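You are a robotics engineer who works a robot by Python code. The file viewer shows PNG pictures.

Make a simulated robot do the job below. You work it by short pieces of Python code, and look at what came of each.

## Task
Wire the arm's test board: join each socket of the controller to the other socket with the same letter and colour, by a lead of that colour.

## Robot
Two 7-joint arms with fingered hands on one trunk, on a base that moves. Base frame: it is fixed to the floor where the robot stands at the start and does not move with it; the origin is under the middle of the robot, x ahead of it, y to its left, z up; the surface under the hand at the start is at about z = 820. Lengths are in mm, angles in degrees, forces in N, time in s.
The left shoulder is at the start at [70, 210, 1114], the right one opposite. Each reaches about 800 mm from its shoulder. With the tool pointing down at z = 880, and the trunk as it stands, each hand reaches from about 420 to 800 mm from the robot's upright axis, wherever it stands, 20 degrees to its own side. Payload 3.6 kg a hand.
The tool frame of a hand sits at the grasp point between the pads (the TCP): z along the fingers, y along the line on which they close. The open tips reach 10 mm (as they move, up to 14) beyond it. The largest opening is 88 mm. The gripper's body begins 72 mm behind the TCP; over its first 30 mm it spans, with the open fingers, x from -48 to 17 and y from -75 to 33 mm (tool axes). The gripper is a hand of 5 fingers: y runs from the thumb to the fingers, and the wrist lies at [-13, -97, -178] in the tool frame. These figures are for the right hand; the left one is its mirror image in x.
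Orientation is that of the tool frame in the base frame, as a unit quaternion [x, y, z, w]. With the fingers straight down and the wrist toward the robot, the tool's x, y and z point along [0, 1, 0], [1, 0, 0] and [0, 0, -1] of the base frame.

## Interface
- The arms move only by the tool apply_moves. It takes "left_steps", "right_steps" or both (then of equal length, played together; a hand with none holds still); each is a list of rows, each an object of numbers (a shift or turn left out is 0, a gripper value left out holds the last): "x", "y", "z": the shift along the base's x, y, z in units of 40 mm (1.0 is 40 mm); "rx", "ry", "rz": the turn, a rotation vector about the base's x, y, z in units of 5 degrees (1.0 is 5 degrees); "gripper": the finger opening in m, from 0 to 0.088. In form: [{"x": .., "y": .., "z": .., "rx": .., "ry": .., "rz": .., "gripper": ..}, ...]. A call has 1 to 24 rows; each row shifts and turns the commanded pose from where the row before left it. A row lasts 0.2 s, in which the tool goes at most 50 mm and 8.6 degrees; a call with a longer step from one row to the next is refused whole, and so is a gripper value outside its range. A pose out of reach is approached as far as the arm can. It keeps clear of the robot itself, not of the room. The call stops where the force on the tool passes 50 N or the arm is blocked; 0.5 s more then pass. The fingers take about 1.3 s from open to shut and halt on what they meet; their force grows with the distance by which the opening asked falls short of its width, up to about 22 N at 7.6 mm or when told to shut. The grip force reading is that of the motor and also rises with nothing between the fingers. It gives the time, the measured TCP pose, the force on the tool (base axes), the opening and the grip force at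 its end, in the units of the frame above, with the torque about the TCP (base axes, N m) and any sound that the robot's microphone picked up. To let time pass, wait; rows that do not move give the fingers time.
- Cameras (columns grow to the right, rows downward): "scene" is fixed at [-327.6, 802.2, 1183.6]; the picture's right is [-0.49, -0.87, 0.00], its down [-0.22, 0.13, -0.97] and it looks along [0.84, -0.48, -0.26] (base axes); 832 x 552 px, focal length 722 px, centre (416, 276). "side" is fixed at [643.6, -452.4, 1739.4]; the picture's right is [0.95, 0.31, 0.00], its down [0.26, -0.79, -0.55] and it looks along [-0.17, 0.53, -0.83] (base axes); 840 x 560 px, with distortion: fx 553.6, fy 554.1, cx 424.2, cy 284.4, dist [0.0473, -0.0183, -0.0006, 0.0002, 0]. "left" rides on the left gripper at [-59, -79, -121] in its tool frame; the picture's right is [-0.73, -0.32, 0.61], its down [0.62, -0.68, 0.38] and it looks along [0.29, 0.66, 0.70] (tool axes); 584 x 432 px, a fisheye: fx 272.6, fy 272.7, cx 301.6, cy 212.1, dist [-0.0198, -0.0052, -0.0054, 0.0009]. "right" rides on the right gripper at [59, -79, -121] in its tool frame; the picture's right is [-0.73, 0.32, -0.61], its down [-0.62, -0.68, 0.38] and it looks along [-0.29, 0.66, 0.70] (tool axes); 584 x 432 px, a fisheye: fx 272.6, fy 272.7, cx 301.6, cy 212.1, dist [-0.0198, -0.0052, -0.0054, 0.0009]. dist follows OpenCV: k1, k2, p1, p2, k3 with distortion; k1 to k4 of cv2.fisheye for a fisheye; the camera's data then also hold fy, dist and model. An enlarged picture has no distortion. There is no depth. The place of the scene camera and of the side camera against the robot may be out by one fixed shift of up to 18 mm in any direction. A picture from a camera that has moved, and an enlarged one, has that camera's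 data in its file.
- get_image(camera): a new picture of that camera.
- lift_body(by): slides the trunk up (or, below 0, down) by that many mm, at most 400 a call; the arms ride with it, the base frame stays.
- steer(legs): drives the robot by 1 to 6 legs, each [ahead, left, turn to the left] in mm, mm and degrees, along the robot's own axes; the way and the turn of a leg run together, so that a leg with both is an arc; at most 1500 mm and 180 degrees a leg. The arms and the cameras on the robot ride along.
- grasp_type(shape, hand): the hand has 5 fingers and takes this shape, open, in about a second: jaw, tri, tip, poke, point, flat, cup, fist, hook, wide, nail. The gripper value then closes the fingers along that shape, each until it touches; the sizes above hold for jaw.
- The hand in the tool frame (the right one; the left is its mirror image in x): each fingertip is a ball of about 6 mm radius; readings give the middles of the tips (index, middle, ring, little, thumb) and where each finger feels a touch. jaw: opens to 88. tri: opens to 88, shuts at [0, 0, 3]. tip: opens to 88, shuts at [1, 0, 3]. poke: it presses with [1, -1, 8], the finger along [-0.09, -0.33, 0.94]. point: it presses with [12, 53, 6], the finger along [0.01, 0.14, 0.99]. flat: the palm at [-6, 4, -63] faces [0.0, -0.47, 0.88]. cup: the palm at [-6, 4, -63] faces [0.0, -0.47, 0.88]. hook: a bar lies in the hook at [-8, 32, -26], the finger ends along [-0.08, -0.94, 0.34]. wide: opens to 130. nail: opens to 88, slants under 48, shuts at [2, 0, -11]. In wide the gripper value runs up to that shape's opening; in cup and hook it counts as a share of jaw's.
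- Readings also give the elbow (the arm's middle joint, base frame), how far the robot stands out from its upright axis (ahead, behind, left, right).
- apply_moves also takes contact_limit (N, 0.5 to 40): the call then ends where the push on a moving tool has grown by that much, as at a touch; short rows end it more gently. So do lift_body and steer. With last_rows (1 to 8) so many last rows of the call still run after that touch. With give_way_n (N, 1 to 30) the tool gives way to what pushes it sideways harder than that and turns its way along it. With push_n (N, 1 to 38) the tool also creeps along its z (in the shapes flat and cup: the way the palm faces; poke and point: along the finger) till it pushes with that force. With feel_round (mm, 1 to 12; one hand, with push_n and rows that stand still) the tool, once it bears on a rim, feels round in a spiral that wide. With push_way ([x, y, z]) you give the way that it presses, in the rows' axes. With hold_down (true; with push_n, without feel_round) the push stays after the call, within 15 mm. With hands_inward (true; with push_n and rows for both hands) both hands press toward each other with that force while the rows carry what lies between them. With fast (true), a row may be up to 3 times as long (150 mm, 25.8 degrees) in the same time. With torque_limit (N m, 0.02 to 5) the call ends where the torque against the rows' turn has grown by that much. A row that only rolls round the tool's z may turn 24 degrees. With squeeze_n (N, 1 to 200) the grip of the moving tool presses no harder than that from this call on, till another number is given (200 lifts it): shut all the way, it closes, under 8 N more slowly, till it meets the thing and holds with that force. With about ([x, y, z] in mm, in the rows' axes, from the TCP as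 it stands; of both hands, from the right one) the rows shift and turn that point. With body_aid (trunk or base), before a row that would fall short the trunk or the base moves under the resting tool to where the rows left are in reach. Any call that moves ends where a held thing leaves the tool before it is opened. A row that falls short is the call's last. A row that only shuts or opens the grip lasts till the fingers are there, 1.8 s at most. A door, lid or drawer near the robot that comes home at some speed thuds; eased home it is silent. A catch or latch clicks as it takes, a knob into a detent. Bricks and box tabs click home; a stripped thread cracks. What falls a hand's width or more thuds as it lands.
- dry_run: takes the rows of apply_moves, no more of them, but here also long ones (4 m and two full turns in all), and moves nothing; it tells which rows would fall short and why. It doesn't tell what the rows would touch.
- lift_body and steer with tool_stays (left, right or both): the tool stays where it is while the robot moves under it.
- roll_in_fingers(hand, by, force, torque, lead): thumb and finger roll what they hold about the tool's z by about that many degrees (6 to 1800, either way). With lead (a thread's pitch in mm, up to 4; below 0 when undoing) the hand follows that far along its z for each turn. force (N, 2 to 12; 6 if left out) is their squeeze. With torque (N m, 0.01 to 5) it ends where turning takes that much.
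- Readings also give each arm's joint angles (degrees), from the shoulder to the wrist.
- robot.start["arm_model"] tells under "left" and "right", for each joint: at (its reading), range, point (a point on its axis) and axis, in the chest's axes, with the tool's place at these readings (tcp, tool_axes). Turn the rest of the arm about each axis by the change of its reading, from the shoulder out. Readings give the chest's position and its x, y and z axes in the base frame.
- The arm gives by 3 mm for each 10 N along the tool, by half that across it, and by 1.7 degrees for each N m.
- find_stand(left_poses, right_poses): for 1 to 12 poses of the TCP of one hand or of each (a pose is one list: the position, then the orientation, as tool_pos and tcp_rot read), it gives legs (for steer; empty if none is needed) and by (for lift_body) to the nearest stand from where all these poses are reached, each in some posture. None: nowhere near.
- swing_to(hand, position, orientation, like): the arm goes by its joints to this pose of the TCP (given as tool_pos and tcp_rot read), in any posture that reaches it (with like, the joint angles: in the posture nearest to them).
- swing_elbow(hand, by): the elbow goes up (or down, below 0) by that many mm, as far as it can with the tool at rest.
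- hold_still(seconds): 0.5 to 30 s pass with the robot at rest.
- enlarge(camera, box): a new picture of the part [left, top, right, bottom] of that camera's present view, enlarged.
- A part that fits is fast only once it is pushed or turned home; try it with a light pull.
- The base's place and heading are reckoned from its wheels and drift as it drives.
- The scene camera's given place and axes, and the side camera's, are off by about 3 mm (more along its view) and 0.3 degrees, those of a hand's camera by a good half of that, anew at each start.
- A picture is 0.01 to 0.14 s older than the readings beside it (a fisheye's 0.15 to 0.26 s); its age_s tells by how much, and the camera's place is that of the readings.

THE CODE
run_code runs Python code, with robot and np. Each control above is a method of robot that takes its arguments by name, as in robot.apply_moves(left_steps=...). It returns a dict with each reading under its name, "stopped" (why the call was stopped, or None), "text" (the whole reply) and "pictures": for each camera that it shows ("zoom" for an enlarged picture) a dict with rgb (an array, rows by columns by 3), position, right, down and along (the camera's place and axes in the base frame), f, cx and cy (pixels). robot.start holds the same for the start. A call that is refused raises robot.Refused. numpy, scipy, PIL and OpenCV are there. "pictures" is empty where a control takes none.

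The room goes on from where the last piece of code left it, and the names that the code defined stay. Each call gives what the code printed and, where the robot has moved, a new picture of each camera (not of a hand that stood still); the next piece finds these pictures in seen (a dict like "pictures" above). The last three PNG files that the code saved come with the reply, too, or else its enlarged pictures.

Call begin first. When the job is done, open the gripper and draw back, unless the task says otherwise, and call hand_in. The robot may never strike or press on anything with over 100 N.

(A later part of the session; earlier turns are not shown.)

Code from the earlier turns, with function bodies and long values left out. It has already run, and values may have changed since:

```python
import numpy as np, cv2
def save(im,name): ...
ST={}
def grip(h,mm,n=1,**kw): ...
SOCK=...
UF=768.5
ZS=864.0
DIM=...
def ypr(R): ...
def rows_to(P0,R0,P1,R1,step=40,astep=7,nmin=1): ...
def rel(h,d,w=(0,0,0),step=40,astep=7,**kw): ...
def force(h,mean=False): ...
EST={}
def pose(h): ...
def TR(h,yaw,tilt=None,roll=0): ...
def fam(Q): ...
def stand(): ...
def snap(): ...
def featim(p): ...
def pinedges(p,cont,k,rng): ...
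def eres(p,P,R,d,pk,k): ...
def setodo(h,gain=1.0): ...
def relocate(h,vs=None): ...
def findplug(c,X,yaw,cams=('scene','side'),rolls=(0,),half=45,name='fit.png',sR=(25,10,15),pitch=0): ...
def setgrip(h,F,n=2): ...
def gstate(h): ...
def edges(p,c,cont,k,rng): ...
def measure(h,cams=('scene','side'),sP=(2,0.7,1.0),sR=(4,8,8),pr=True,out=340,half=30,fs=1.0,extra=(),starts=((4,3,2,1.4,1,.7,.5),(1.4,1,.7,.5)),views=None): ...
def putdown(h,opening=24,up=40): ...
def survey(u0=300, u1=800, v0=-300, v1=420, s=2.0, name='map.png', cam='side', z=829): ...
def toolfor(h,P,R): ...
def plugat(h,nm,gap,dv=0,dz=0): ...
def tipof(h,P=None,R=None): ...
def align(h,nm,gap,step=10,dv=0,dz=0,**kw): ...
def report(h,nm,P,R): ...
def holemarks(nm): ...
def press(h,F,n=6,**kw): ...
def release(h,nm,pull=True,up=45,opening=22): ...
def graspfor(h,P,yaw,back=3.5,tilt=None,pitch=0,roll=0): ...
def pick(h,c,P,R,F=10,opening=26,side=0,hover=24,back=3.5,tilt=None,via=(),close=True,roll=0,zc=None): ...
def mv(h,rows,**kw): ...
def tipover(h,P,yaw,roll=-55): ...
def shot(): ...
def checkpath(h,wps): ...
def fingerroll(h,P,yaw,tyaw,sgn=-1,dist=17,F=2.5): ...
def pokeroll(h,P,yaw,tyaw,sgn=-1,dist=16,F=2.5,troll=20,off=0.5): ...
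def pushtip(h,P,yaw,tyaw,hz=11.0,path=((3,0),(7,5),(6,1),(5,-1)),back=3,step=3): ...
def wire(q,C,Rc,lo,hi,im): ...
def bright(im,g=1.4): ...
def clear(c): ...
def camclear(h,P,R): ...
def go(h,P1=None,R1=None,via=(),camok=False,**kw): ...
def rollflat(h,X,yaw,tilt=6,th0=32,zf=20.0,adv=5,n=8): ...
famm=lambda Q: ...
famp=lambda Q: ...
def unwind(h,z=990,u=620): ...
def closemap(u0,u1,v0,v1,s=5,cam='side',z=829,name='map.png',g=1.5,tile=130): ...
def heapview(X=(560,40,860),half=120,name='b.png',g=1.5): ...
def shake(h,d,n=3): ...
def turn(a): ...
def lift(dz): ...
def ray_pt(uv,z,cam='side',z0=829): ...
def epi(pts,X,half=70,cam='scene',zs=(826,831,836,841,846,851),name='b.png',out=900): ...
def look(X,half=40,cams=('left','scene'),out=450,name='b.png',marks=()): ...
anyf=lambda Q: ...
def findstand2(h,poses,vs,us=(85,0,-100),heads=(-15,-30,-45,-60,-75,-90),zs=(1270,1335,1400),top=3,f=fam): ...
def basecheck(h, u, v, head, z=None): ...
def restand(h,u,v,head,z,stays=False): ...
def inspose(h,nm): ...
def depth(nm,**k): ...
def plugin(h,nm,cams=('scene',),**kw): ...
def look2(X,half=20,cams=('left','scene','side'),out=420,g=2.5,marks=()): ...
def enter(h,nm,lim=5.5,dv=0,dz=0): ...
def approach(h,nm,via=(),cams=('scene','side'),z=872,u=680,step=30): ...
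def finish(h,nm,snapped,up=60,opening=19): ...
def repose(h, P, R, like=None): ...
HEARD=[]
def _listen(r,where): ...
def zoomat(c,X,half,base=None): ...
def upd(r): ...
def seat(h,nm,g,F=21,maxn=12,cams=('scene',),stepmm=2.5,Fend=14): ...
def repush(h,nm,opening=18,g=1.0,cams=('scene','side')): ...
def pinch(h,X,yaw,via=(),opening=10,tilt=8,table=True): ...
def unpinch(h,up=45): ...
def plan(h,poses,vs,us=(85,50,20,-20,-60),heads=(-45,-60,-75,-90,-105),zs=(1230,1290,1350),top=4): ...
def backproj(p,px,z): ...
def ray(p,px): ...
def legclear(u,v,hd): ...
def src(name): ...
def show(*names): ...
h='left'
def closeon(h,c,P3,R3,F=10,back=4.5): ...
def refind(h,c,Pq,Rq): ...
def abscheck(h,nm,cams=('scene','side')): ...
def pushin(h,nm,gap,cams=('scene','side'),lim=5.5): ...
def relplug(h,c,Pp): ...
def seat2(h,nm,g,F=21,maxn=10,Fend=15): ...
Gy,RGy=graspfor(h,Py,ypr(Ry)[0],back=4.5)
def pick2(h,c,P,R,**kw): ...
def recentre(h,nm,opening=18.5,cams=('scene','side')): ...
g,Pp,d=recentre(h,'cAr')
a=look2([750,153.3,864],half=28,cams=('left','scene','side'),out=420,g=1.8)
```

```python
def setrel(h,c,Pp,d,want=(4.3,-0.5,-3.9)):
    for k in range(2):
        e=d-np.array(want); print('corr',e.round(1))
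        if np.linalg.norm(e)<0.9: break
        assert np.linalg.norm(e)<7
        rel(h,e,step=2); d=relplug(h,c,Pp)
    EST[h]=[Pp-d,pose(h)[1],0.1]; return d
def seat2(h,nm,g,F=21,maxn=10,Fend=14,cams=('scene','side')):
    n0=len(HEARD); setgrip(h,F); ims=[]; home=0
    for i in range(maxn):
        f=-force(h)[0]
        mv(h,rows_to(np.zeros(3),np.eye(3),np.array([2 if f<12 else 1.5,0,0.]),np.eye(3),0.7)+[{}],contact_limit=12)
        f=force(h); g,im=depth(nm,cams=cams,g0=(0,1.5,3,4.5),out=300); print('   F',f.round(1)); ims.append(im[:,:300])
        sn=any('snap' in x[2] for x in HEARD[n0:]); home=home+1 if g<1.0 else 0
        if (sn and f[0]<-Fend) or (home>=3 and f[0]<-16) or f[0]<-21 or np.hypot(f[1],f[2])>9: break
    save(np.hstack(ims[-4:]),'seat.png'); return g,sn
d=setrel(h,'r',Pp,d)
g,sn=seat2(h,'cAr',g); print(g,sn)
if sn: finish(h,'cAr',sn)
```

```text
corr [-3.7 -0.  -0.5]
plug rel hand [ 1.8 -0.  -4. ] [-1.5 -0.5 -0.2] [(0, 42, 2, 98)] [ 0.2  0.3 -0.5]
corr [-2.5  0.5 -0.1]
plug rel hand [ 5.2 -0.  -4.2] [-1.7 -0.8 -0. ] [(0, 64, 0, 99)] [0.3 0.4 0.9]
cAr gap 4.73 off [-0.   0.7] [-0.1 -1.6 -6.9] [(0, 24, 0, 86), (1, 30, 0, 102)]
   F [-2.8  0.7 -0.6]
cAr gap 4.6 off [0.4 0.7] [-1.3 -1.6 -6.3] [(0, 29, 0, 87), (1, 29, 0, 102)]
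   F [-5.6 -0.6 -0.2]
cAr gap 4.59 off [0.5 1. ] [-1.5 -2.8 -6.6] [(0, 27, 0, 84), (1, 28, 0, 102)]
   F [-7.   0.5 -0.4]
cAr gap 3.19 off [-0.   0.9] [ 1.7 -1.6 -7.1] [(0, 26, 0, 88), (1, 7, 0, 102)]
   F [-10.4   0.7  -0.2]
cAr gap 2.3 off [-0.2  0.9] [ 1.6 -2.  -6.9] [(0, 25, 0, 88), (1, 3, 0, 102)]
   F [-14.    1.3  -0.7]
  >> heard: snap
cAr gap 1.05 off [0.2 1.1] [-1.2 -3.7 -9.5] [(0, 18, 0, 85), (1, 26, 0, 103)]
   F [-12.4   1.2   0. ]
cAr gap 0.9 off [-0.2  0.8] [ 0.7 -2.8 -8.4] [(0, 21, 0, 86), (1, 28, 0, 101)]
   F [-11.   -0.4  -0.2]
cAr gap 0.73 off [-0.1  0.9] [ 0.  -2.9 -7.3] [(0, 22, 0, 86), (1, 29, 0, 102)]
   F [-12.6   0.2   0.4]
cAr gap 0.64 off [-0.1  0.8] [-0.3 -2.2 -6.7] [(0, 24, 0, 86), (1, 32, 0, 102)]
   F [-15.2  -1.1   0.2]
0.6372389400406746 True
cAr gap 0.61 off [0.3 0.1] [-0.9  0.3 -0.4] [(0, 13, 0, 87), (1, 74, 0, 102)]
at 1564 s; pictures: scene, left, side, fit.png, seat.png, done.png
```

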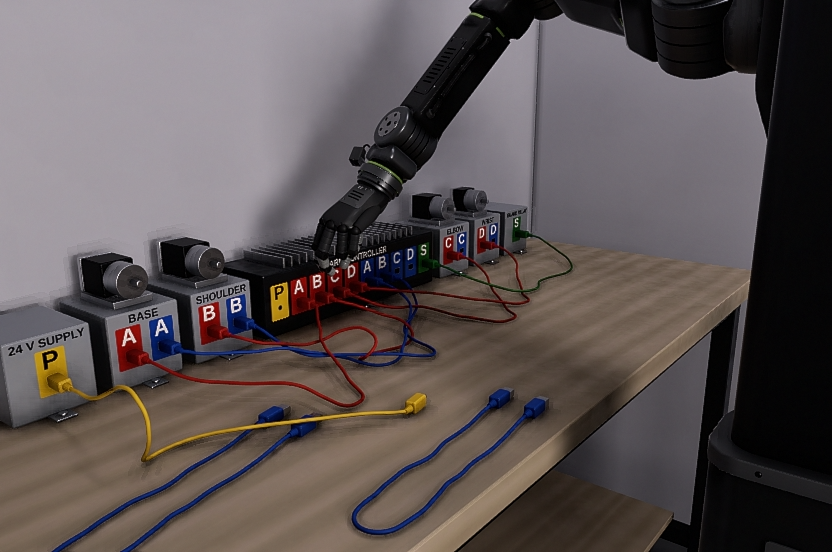

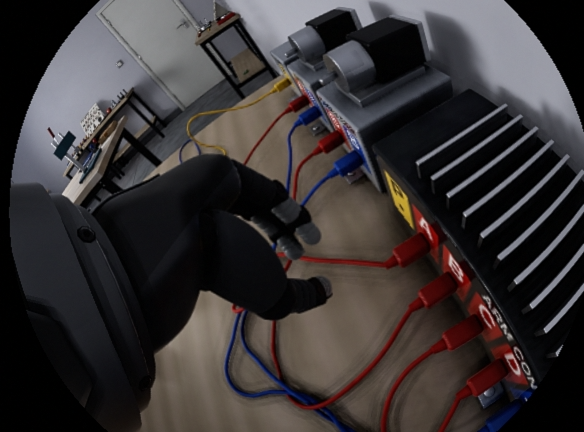

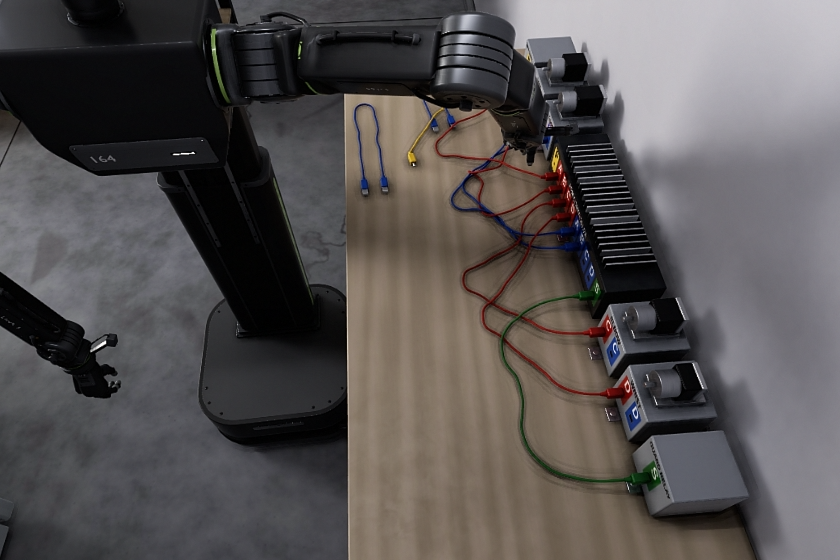

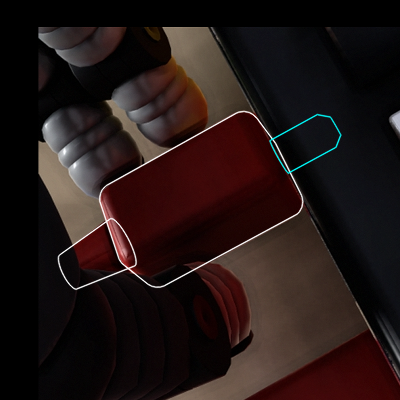

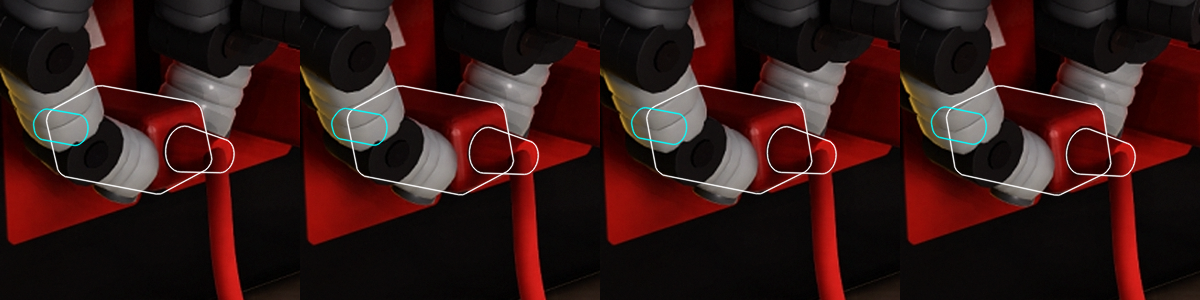

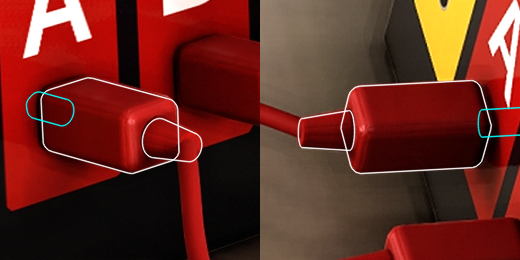

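```python
go(h,[620,170,1020],TR(h,-10),via=[([670,155,980],TR(h,0))],q=True)
print(plan(h,[(Gy,RGy),(np.array([520,220,1020.]),TR(h,-50))],vs=(320,400,460),us=(-60,-100,-140,-180),heads=(-90,-105,-120),zs=(1230,),top=6))
```

```text
[(36.9, -180, 400, -105, 1230), (33.3, -180, 460, -105, 1230), (32.8, -180, 320, -90, 1230), (31.4, -140, 460, -105, 1230), (30.6, -140, 400, -105, 1230), (27.1, -180, 460, -90, 1230)]
(-180, 400, -105, 1230)
at 1565 s; pictures: scene, left, side
```

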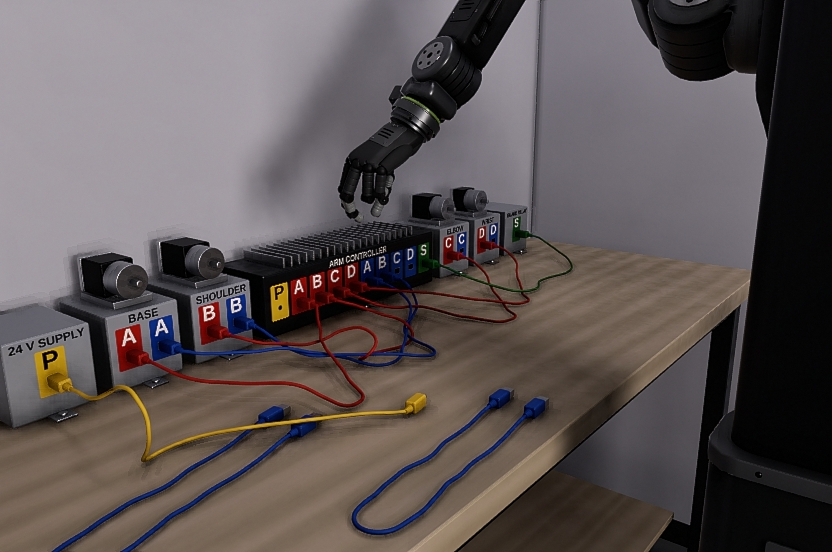

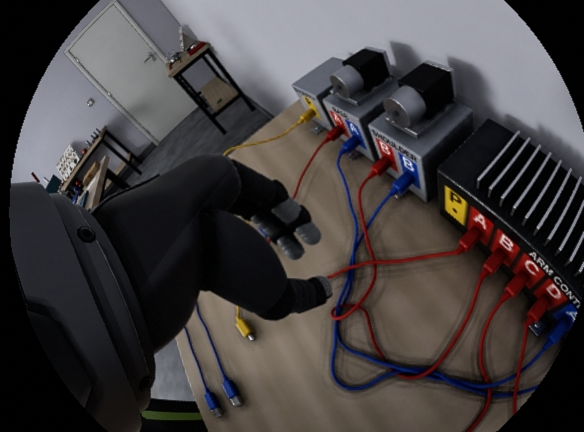

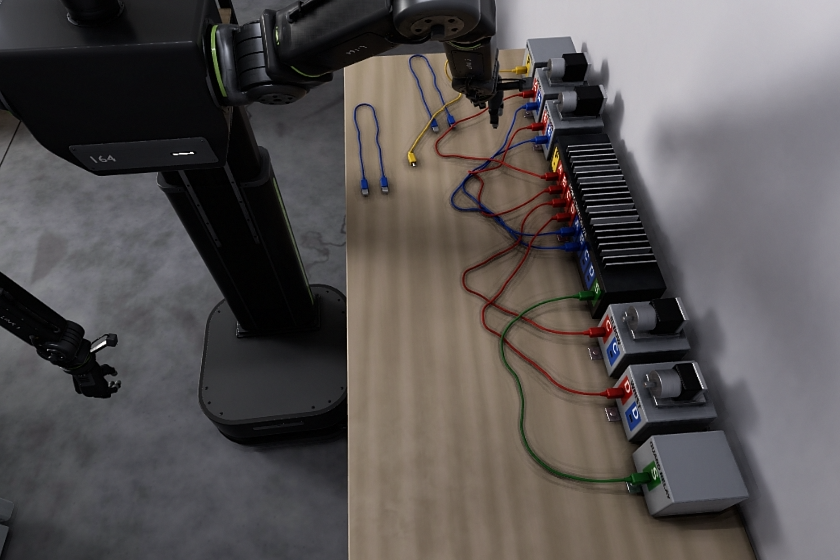

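```python
restand(h,-165,410,-105,1232)
Py,Ry,inf2=findplug('y',[461,267],-80,rolls=(0,90),cams=('scene','side'),name='fit2.png',sR=(15,4,4))
grip(h,27)
Gy,RGy=graspfor(h,Py,ypr(Ry)[0],back=4.5)
go(h,Gy+[0,0,45],RGy,via=[([455,280,950],TR(h,-65))],q=True)
P2,R2=refind(h,'y',Py,Ry)
print(np.round(ST['left_joint angles']))
```

```text
drive None [-155.5  403.3 -105.9]
stand [-155.  403. -106. 1242.] hand [ 414.  285. 1020.]
plug [460.7 267.2 829.9] [-79.8  -0.6  85.7] [(0, 52, 6, 88), (1, 56, 31, 125)] [ 0. -0.  0. -0.]
refind [ 1.9 -7.5  6.4] [-79.2  -2.1  86. ] [(0, 66, 32, 120)]
[ 134.   71.  101.  113.  -26.  -49. -109.]
at 1572 s; pictures: scene, right, left, side, fit2.png, b.png
```

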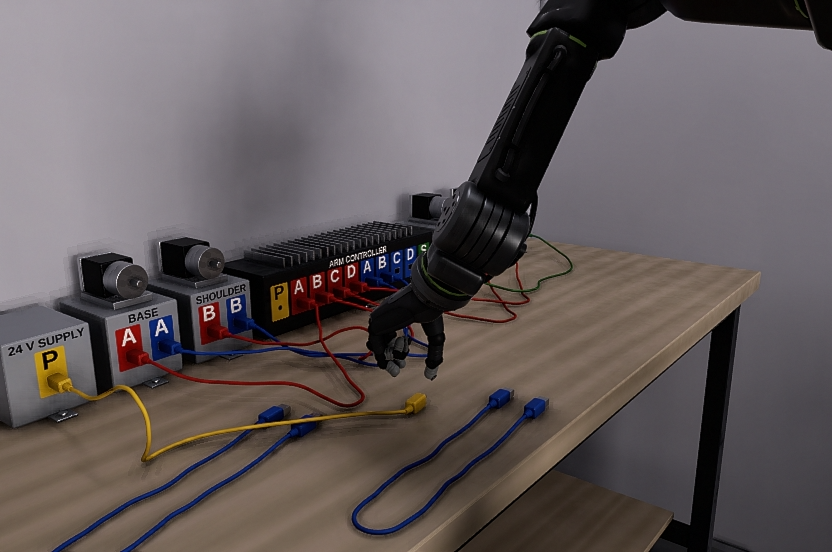

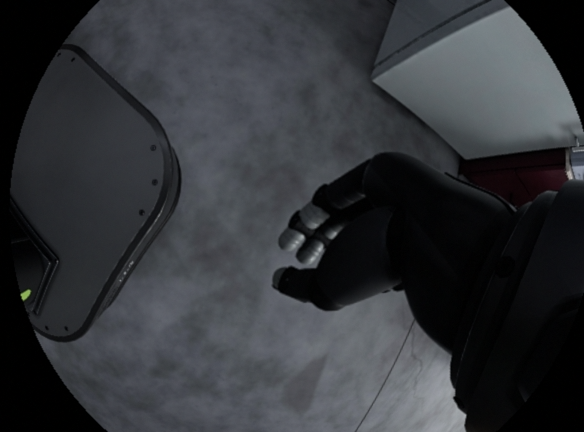

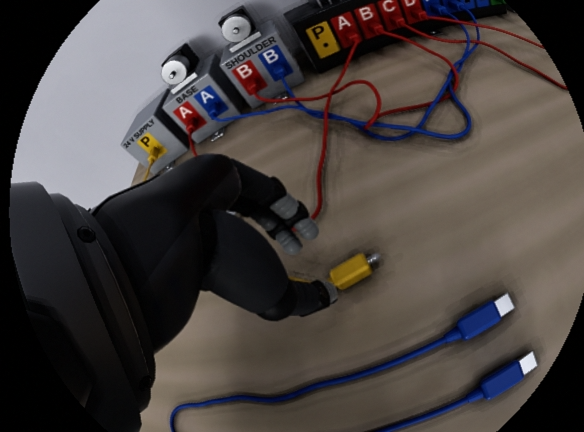

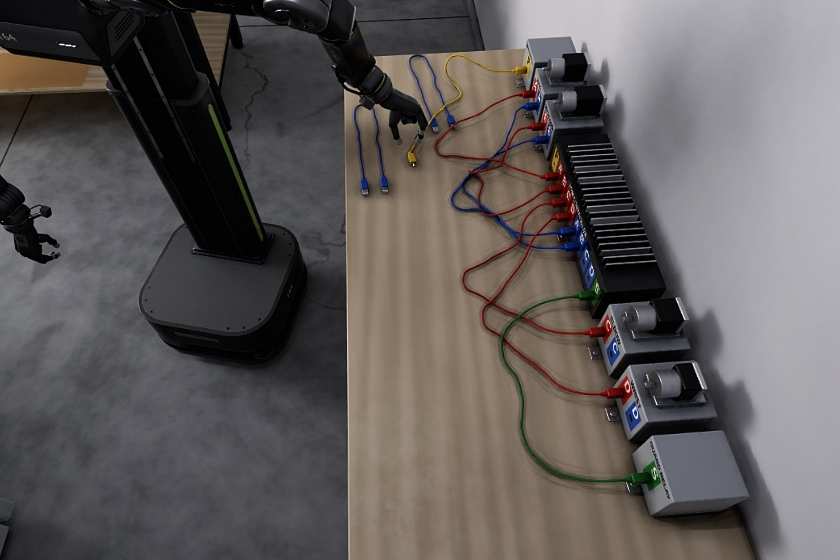

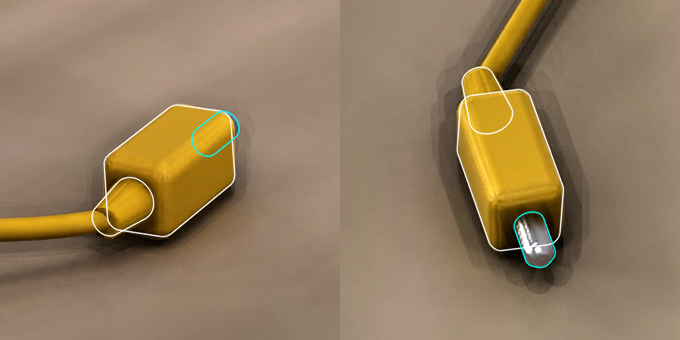

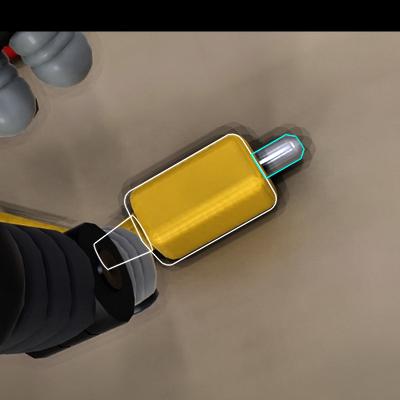

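```python
DY0=dict(DIM['y'])
for W,H in [(14.6,13.2),(13.2,14.6),(13.2,13.2),(14.6,14.6)]:
    DIM['y'].update(W=W,H=H)
    P_,R_,inf=findplug('y',[460.7,267.2,823+H/2],-80,rolls=(0,),cams=('scene','side'),name=None,sR=(15,2,2)); print(W,H,round(inf['score'],1))
DIM['y'].update(W=13.2,H=14.6)
Py,Ry,inf=findplug('y',[460.7,267.2,830.3],-80,rolls=(0,),cams=('scene','side'),name='fit2.png',sR=(15,2,2))
P2,R2=refind(h,'y',Py+[0,0,1.4],Ry)
```

```text
plug [460.8 267.1 829.8] [-79.8  -0.4   5.6] [(0, 43, 8, 90), (1, 50, 31, 126)] [-0. -0.  0.  0.]
14.6 13.2 92.9
plug [460.7 267.2 829.9] [-79.8  -0.6  -4.4] [(0, 49, 5, 83), (1, 54, 32, 118)] [ 0. -0. -0. -0.]
13.2 14.6 102.9
plug [460.8 266.7 830.3] [-79.8  -0.4  -5. ] [(0, 43, 1, 87), (1, 41, 29, 119)] [ 0.1  0.1  0.1 -0.1]
13.2 13.2 83.9
plug [460.7 267.1 829.5] [-80.3   0.3   5.1] [(0, 38, 3, 84), (1, 46, 28, 125)] [-0.1 -0.1 -0.1  0.1]
14.6 14.6 83.9
plug [460.7 267.2 829.9] [-79.8  -0.6  -4.4] [(0, 49, 5, 83), (1, 52, 31, 118)] [ 0. -0. -0. -0.]
refind [ 4.7 -7.2 -0.4] [-80.8  -0.2  -4.5] [(0, 72, 29, 115)]
at 1572 s; pictures: fit2.png, b.png
```

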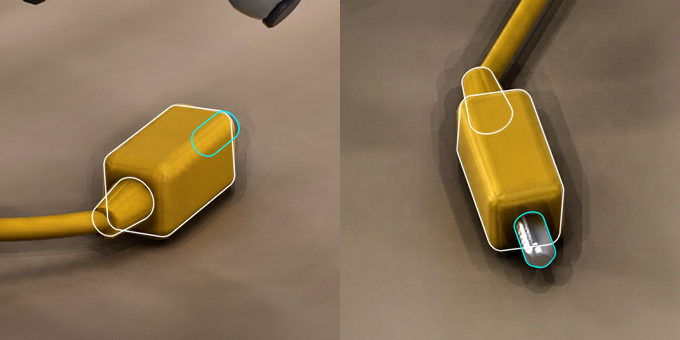

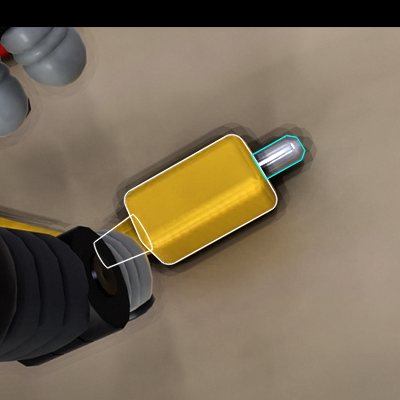

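```python
pick2(h,'y',P2,R2,F=10,opening=26,back=4.5,zc=831.3)
P,R=pose(h); rel(h,[0,0,25],step=8)
go(h,[500,170,1080],TR(h,-55),via=[([465,250,940],R)],step=16,q=True)
gstate(h); print(np.round(ST['left_joint angles']),force(h).round(1))
```

```text
hover fit [-0.8  0.4 -0. ] [-80.4  -0.3  -4.4] [(0, 66, 31, 104)]
STOPPED: stopped in row 7 (left hand): touch
touch z 835.9 ['left_touch: [-, [11.3, 18.7, 9.9], -, -, -]']
low fit [-0.1  0.1  0.6] [(0, 93, 31, 135)]
t 1578.7 w 8.7 F 10.1 [[-8.4, 11.9, 3.2], [6.4, 11.6, 3.1], [-1.3, -10.6, 3.7]] ['[[-7.3, 8.4, 2.0], [7.0, 8.1, 1.5], -, -, [0.0, -6.3, 3.5]]']
t 1584.0 w 7.9 F 10.1 [[-7.2, 11.5, 2.8], [6.4, 11.6, 3.1], [0.0, -10.4, 3.0]] ['[[-7.6, 8.5, 3.4], [6.9, 8.4, 2.6], -, -, [-0.8, -6.3, 3.6]]']
[156.  34.  93. 111. -42.   6. -76.] [-0.  -0.9  0.3]
at 1584 s; pictures: scene, left, side, fit.png
```

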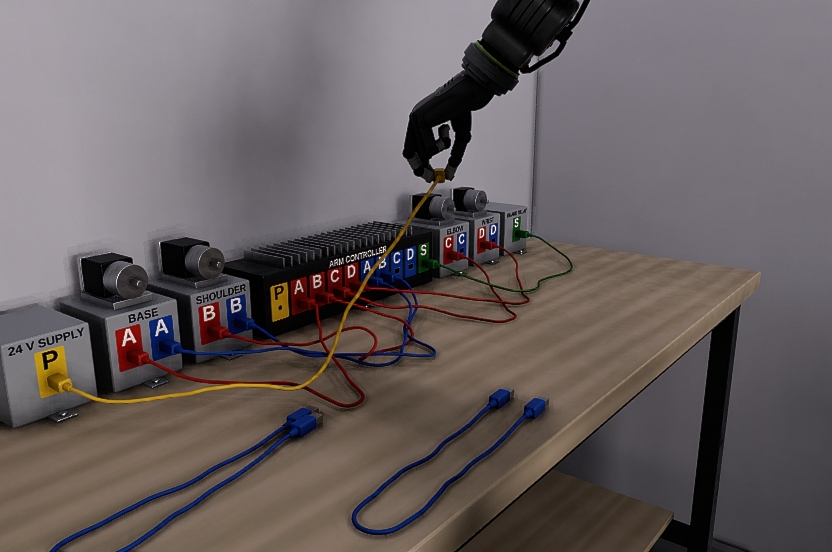

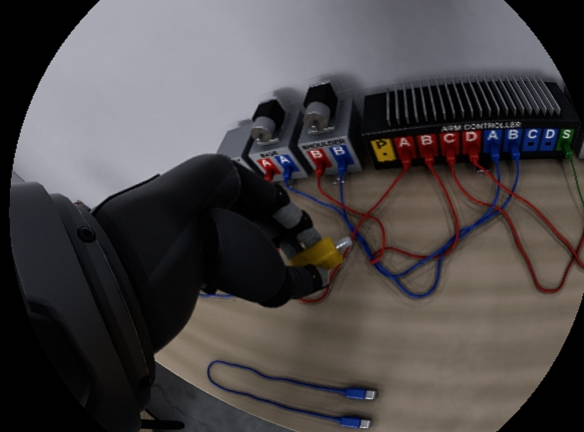

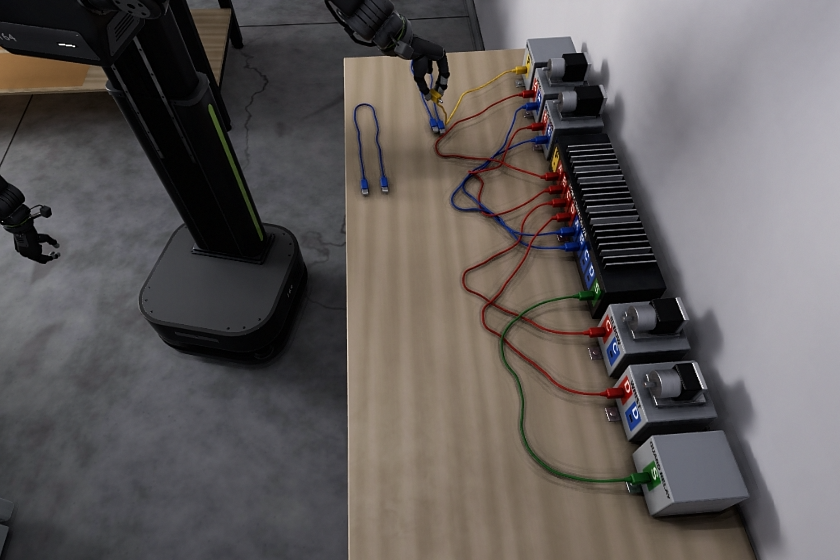

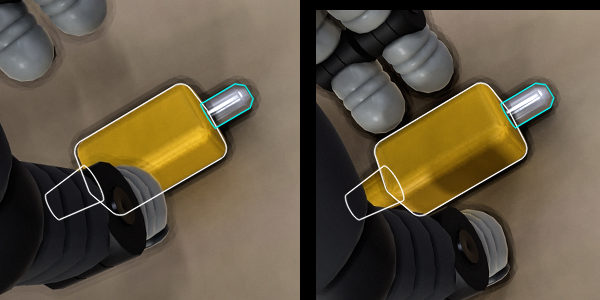

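```python
go(h,[510,190,1070],TR(h,-35),step=18,q=True)
restand(h,-45,400,-105,1236)
go(h,[635,180,1050],TR(h,-15),step=18,q=True)
restand(h,45,130,-88,1236,stays=True)
gstate(h); print(np.round(ST['left_joint angles']))
go(h,[675,188,935],TR(h,0),step=15,q=True)
relocate(h); print(np.round(ST['left_joint angles']),np.round(stand()))
a=look2([700,190,860],half=70,cams=('scene','side'),out=450,g=1.5); save(a,'b.png')
```

```text
drive None [ -46.3  399.  -105. ]
stand [ -46.  399. -105. 1244.] hand [ 625.  195. 1070.]
drive None [ 43.5 131.9 -87.6]
stand [  44.  132.  -88. 1244.] hand [ 632.  186. 1050.]
t 1597.4 w 9.5 F 10.2 [[-8.6, 12.3, 3.3], [8.0, 11.7, 2.3], [-0.6, -10.2, 2.0]] ['[[-6.9, 7.1, 3.2], [8.4, 7.9, 3.0], -, -, [-0.1, -6.3, 3.0]]']
[144.  33.  90. 130. -39.  -4. -58.]
locate [-1.09  1.3   1.34  0.04  0.03 -0.36] {'n': 143, 'tot': 335, 'med': 0.089, 'labs': ['cAr', 'cBr', 'cCr', 'cDr', 'cP', 'dBb', 'dBr'], 'sd': array([0.12, 0.13, 0.25, 0.1 , 0.09, 0.03])}
[128.  52. 110. 109. -28.   7. -46.] [  43.  135.  -88. 1246.]
at 1600 s; pictures: scene, right, left, side, b.png
```

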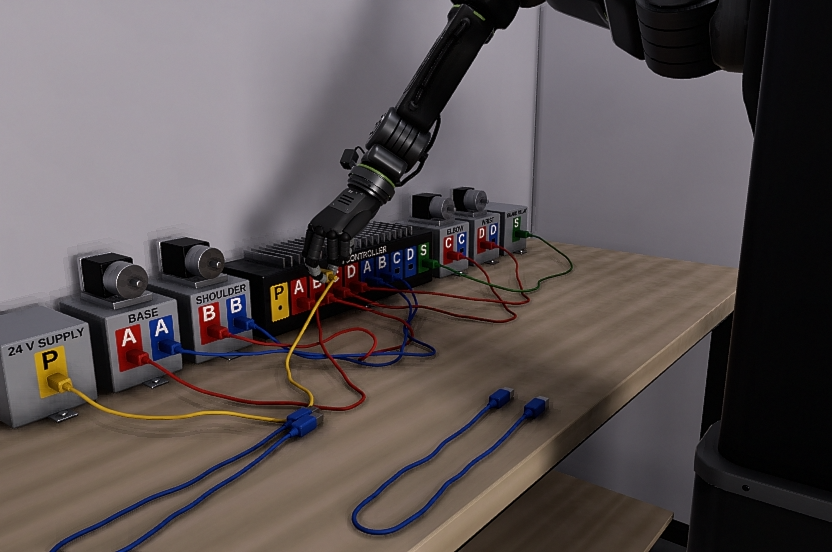

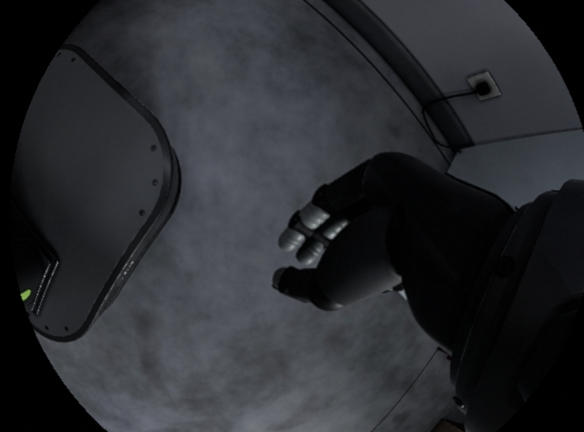

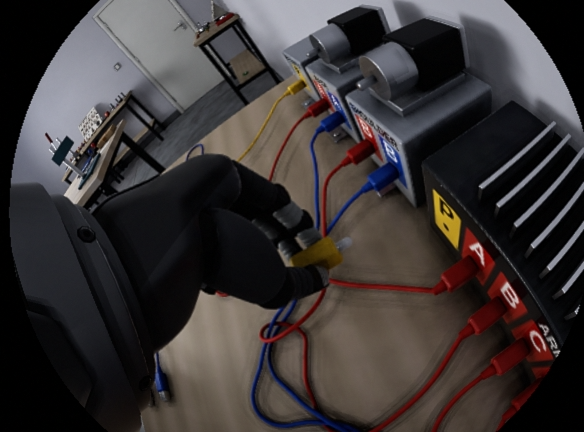

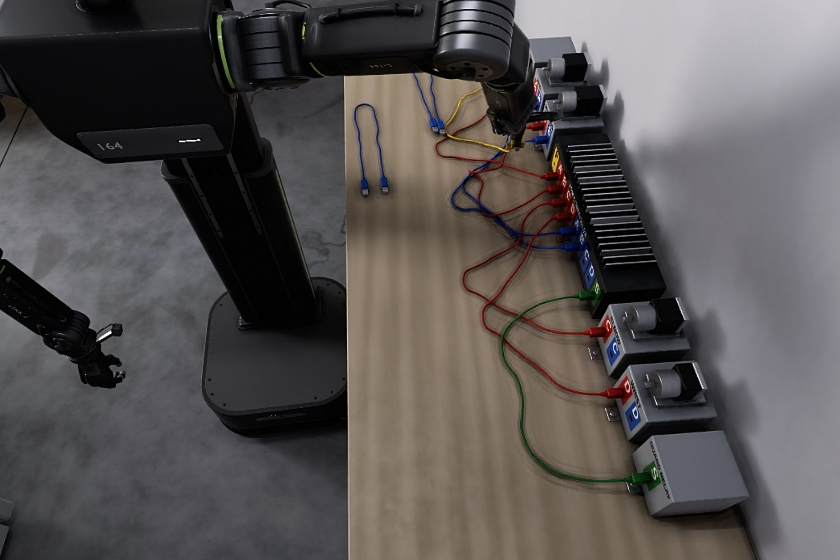

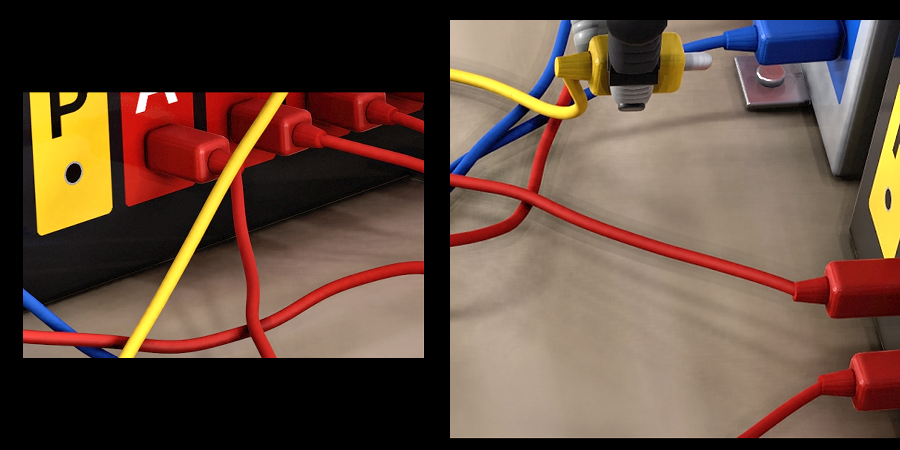

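```python
approach(h,'cP',z=890,step=10,cams=('scene','side'))
```

```text
locate [ 1.46  0.54  0.05  0.04 -0.12  0.38] {'n': 116, 'tot': 288, 'med': 0.114, 'labs': ['cAr', 'cBr', 'cCr', 'cDr', 'cP', 'dBb', 'dBr'], 'sd': array([0.06, 0.12, 0.21, 0.11, 0.1 , 0.03])}
held [685.  192.6 885. ] [ 0.8 -0.2 -5.3] | in hand [ 3.3  0.8 -5.3] [ 0.3 -0.4 -5.4] [(0, 78, 25, 95), (1, 36, 6, 102), (2, 79, 28, 128)] sd [0.1 0.4 0.5 2.2 0.4 0.4] [ 0.  -1.1 -0.2 -1. ]
locate [-0.25  1.18 -1.36  0.07  0.17 -0.04] {'n': 125, 'tot': 285, 'med': 0.054, 'labs': ['cAr', 'cBr', 'cCr', 'cP', 'dBb', 'dBr'], 'sd': array([0.05, 0.1 , 0.28, 0.15, 0.09, 0.04])}
held [713.1 192.6 863.3] [-1.4 -0.6 -4.7] | in hand [ 3.5  0.9 -4.7] [-0.9 -0.9 -4.7] [(0, 87, 29, 95), (1, 44, 2, 96), (2, 56, 21, 127)] sd [0.1 0.3 0.4 1.5 0.3 0.4] [-0.6  0.2  0.1 -0.2]
   tip - socket [-32.26   0.73  -0.92] ypr [-1.4 -0.6 -4.7]
q [113  62 125  94 -28  10 -42] F [ 0.4 -0.6 -0.2]
at 1603 s; pictures: scene, left, side, appr.png
```

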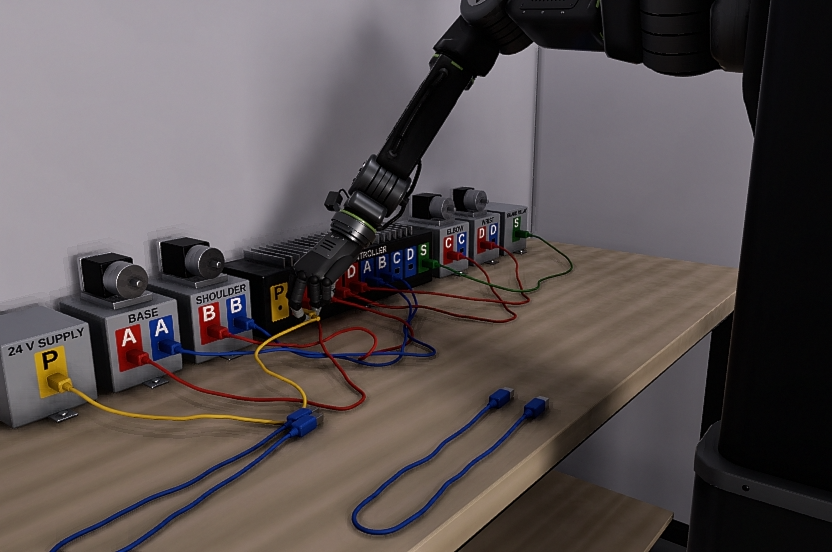

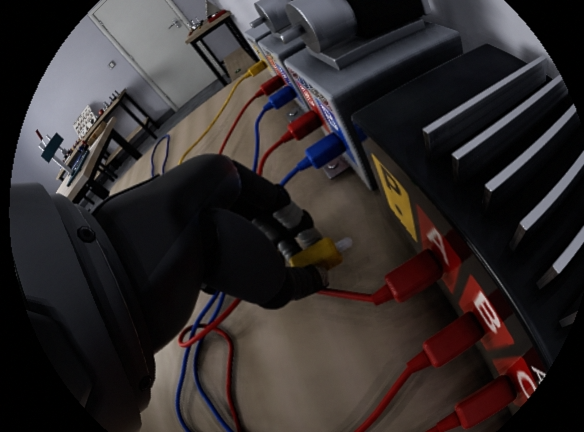

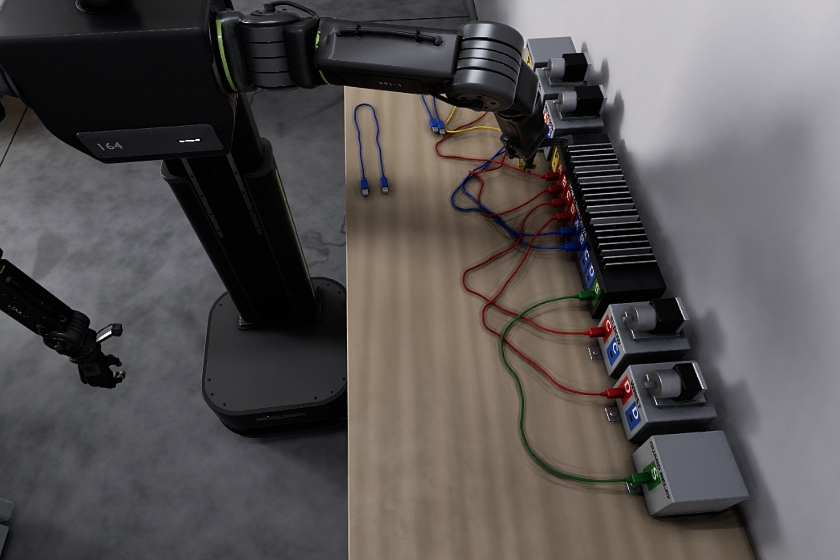

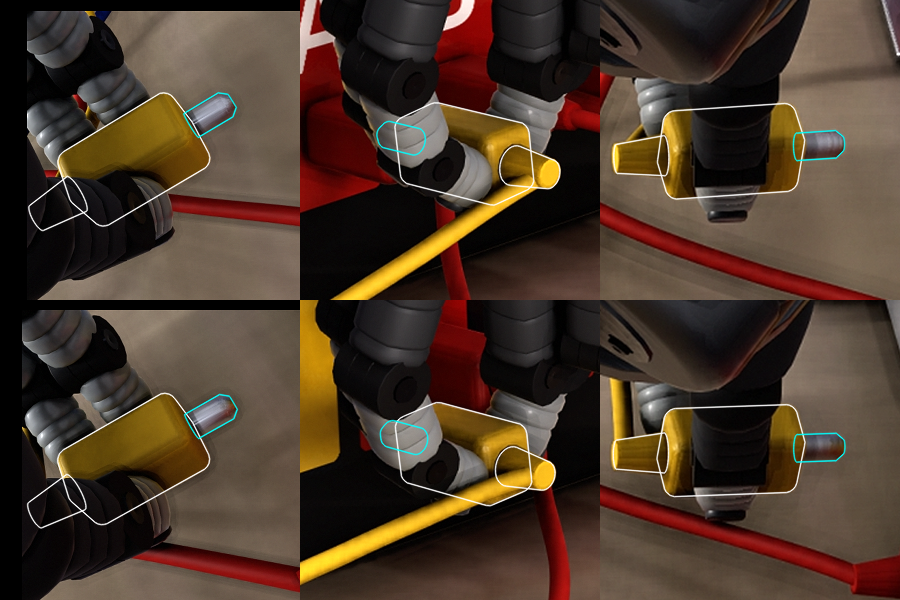

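```python
g=enter(h,'cP'); print()
if g<DIM['y']['Lp']-2:
    g,sn=seat2(h,'cP',g,maxn=8); print(g,sn)
    if sn: finish(h,'cP',sn)
```

```text
tip - socket [-2.95 -0.03  0.06] ypr [ 0.  -0.  -3.7]
STOPPED: stopped in row 14 (left hand): touch
moved [ 6.4 -0.6  0.6] F [-2.7  0.3 -0.4]
cP gap 6.6 off [ 0.1 -0.1] [-0.6  1.2  1.1] [(0, 24, 0, 83)]  
cP gap 6.34 off [-0.2  0. ] [ 0.2  1.  -2.1] [(0, 27, 0, 82), (1, 24, 0, 97)]
   F [-4.7 -0.8 -0.5]
cP gap 6.14 off [-0.1  0.1] [-0.1  0.6 -2.5] [(0, 26, 0, 81), (1, 21, 0, 97)]
   F [-6.8  0.2  0.1]
cP gap 4.89 off [-0.9  0.4] [ 3.9  0.2 -2.6] [(0, 10, 0, 87), (1, 15, 0, 96)]
   F [-6.8 -2.2  1.4]
cP gap 4.76 off [-0.1  0.6] [-0.7 -1.5 -3.6] [(0, 30, 0, 81), (1, 22, 0, 97)]
   F [-10.4   0.9   0.2]
cP gap 2.34 off [-0.6  0.6] [ 1.1 -1.5 -2.1] [(0, 23, 0, 82), (1, 20, 0, 97)]
   F [-9.3 -1.2  0. ]
  >> heard: snap
cP gap 0.64 off [-0.3  0.3] [ 0.7 -0.4 -2.8] [(0, 25, 0, 82), (1, 19, 0, 97)]
   F [-10.2   0.4   0.4]
cP gap 0.6 off [-0.2  0.3] [ 0.1 -0.6 -2.9] [(0, 25, 0, 82), (1, 20, 0, 97)]
   F [-13.2   0.3  -0.4]
cP gap 0.54 off [-0.1  0.3] [-0.3 -0.4 -2.6] [(0, 27, 0, 83), (1, 21, 0, 97)]
   F [-15.2   0.5  -2.4]
0.5371497876557214 True
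cP gap 0.74 off [-0.3  0.3] [ 2.   0.3 -0.7] [(0, 28, 0, 85), (1, 38, 0, 97)]
at 1626 s; pictures: scene, left, side, held.png, seat.png, done.png
```

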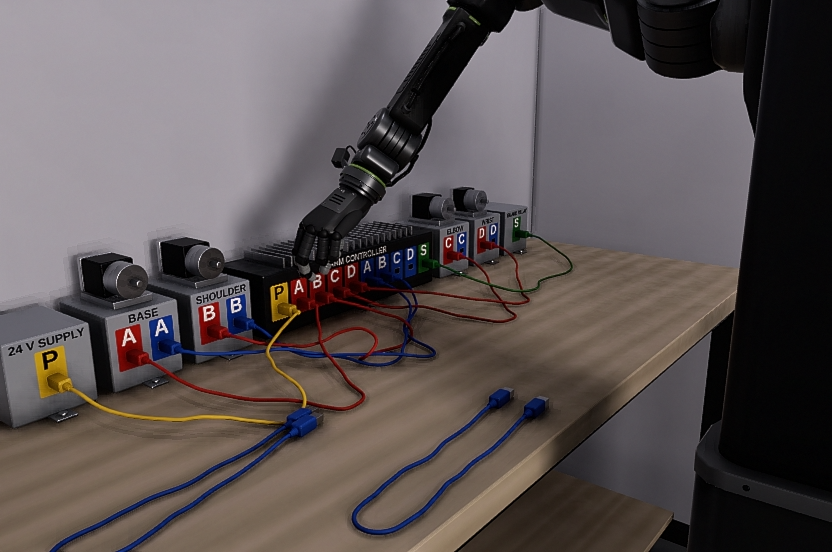

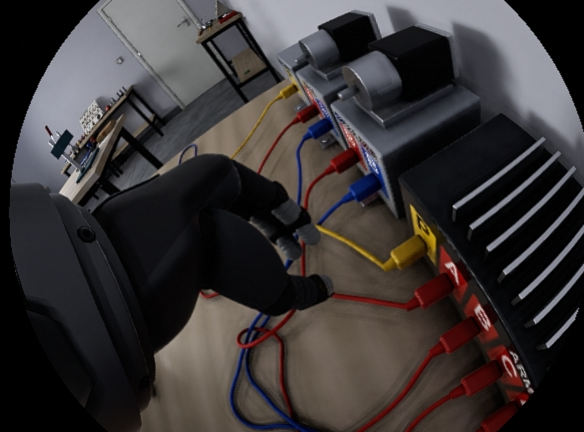

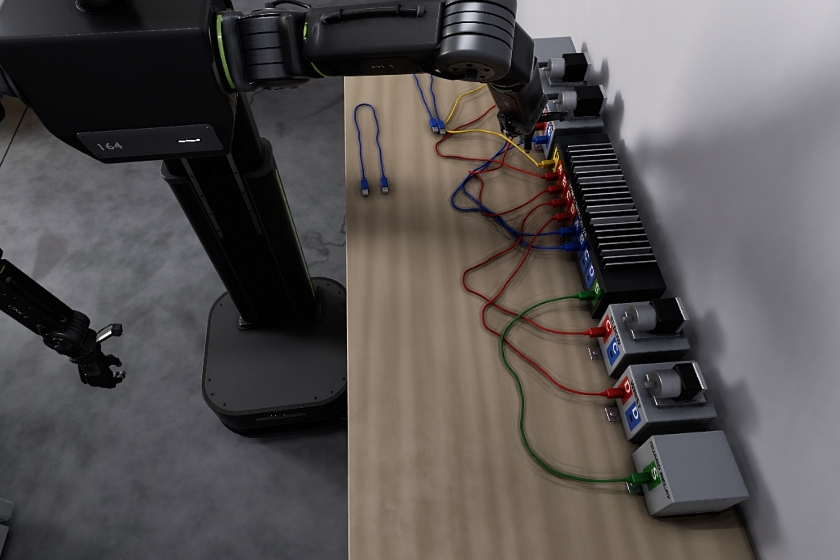

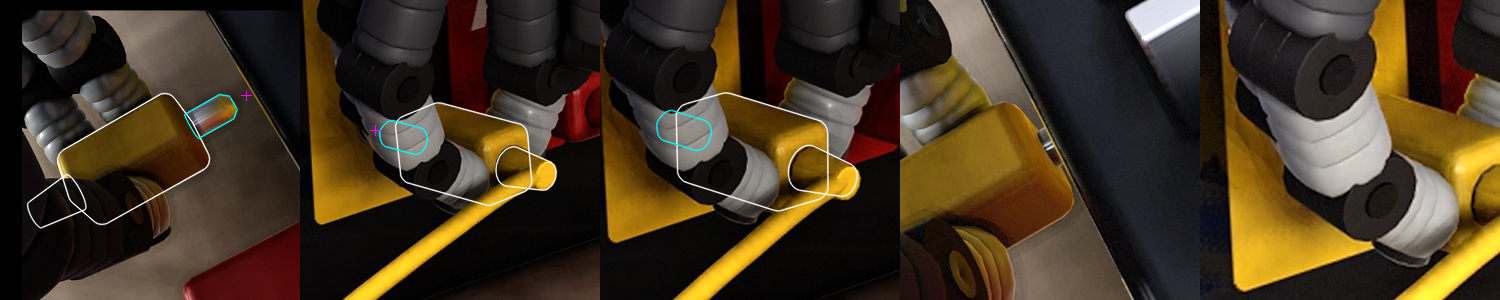

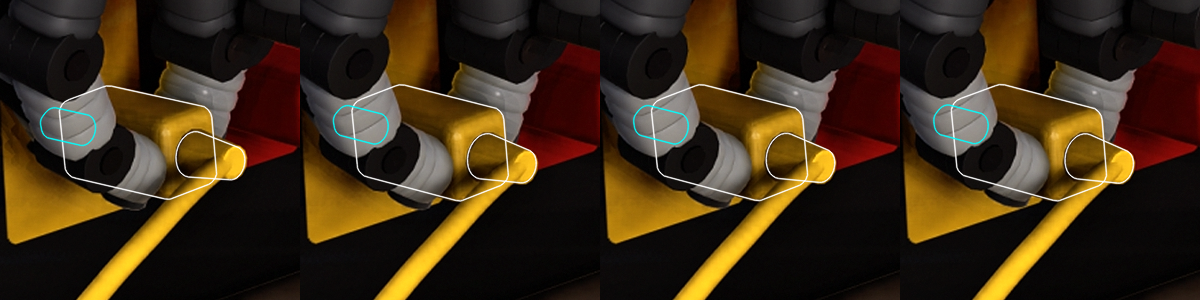

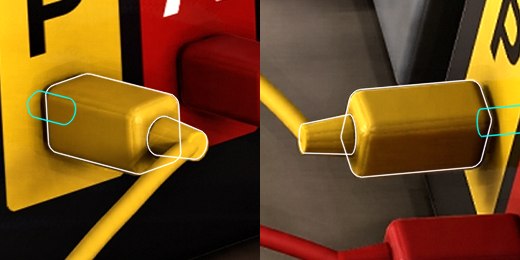

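```python
go(h,[620,100,1030],TR(h,-10),via=[([670,185,980],TR(h,0))],q=True)
PB,RB,inf=findplug('b',[349,197],-88,rolls=(0,),cams=('scene','side'),sR=(15,4,4))
PA,RA,inf=findplug('b',[393,199],-88,rolls=(0,),cams=('scene','side'),sR=(15,4,4),name='fit2.png')
GB,RGB=graspfor(h,PB,ypr(RB)[0],back=4.5)
print(plan(h,[(GB,RGB),(np.array([400,200,1000.]),TR(h,-70))],vs=(400,480,560),us=(-140,-170,-200),heads=(-90,-105,-120,-135),zs=(1230,1290),top=6))
for y in (90,110,125):
    print(y,plan(h,[graspfor(h,np.array([430,-60,830.]),y)],vs=(-345,-280,-200,-120),us=(50,-20,-80,-140),heads=(-45,-60,-75,-90),zs=(1230,1290),top=2))
```

```text
plug [349.6 195.2 829.1] [-86.8  -0.2   1.9] [(0, 86, 33, 113), (1, 132, 51, 144)] [ 0.  -0.   0.1  0.1]
plug [393.5 197.9 829.1] [-86.2  -0.1  -1. ] [(0, 91, 33, 114), (1, 131, 52, 145)] [ 0.  -0.  -0.  -0.1]
[(35.3, -170, 560, -135, 1230), (29.6, -200, 560, -105, 1230), (29.4, -200, 560, -120, 1230), (28.5, -140, 560, -135, 1230), (28.5, -170, 560, -120, 1230), (27.4, -200, 480, -120, 1230)]
(-170, 560, -135, 1230)
[(36.6, -20, -280, -75, 1230), (35.8, -20, -120, -90, 1230)]
90 (-20, -280, -75, 1230)
[(38.7, 50, -280, -75, 1230), (33.5, 50, -345, -60, 1230)]
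110 (50, -280, -75, 1230)
[(33.3, 50, -345, -60, 1230), (33.0, 50, -200, -75, 1230)]
125 (50, -345, -60, 1230)
at 1628 s; pictures: scene, left, side, fit.png, fit2.png
```

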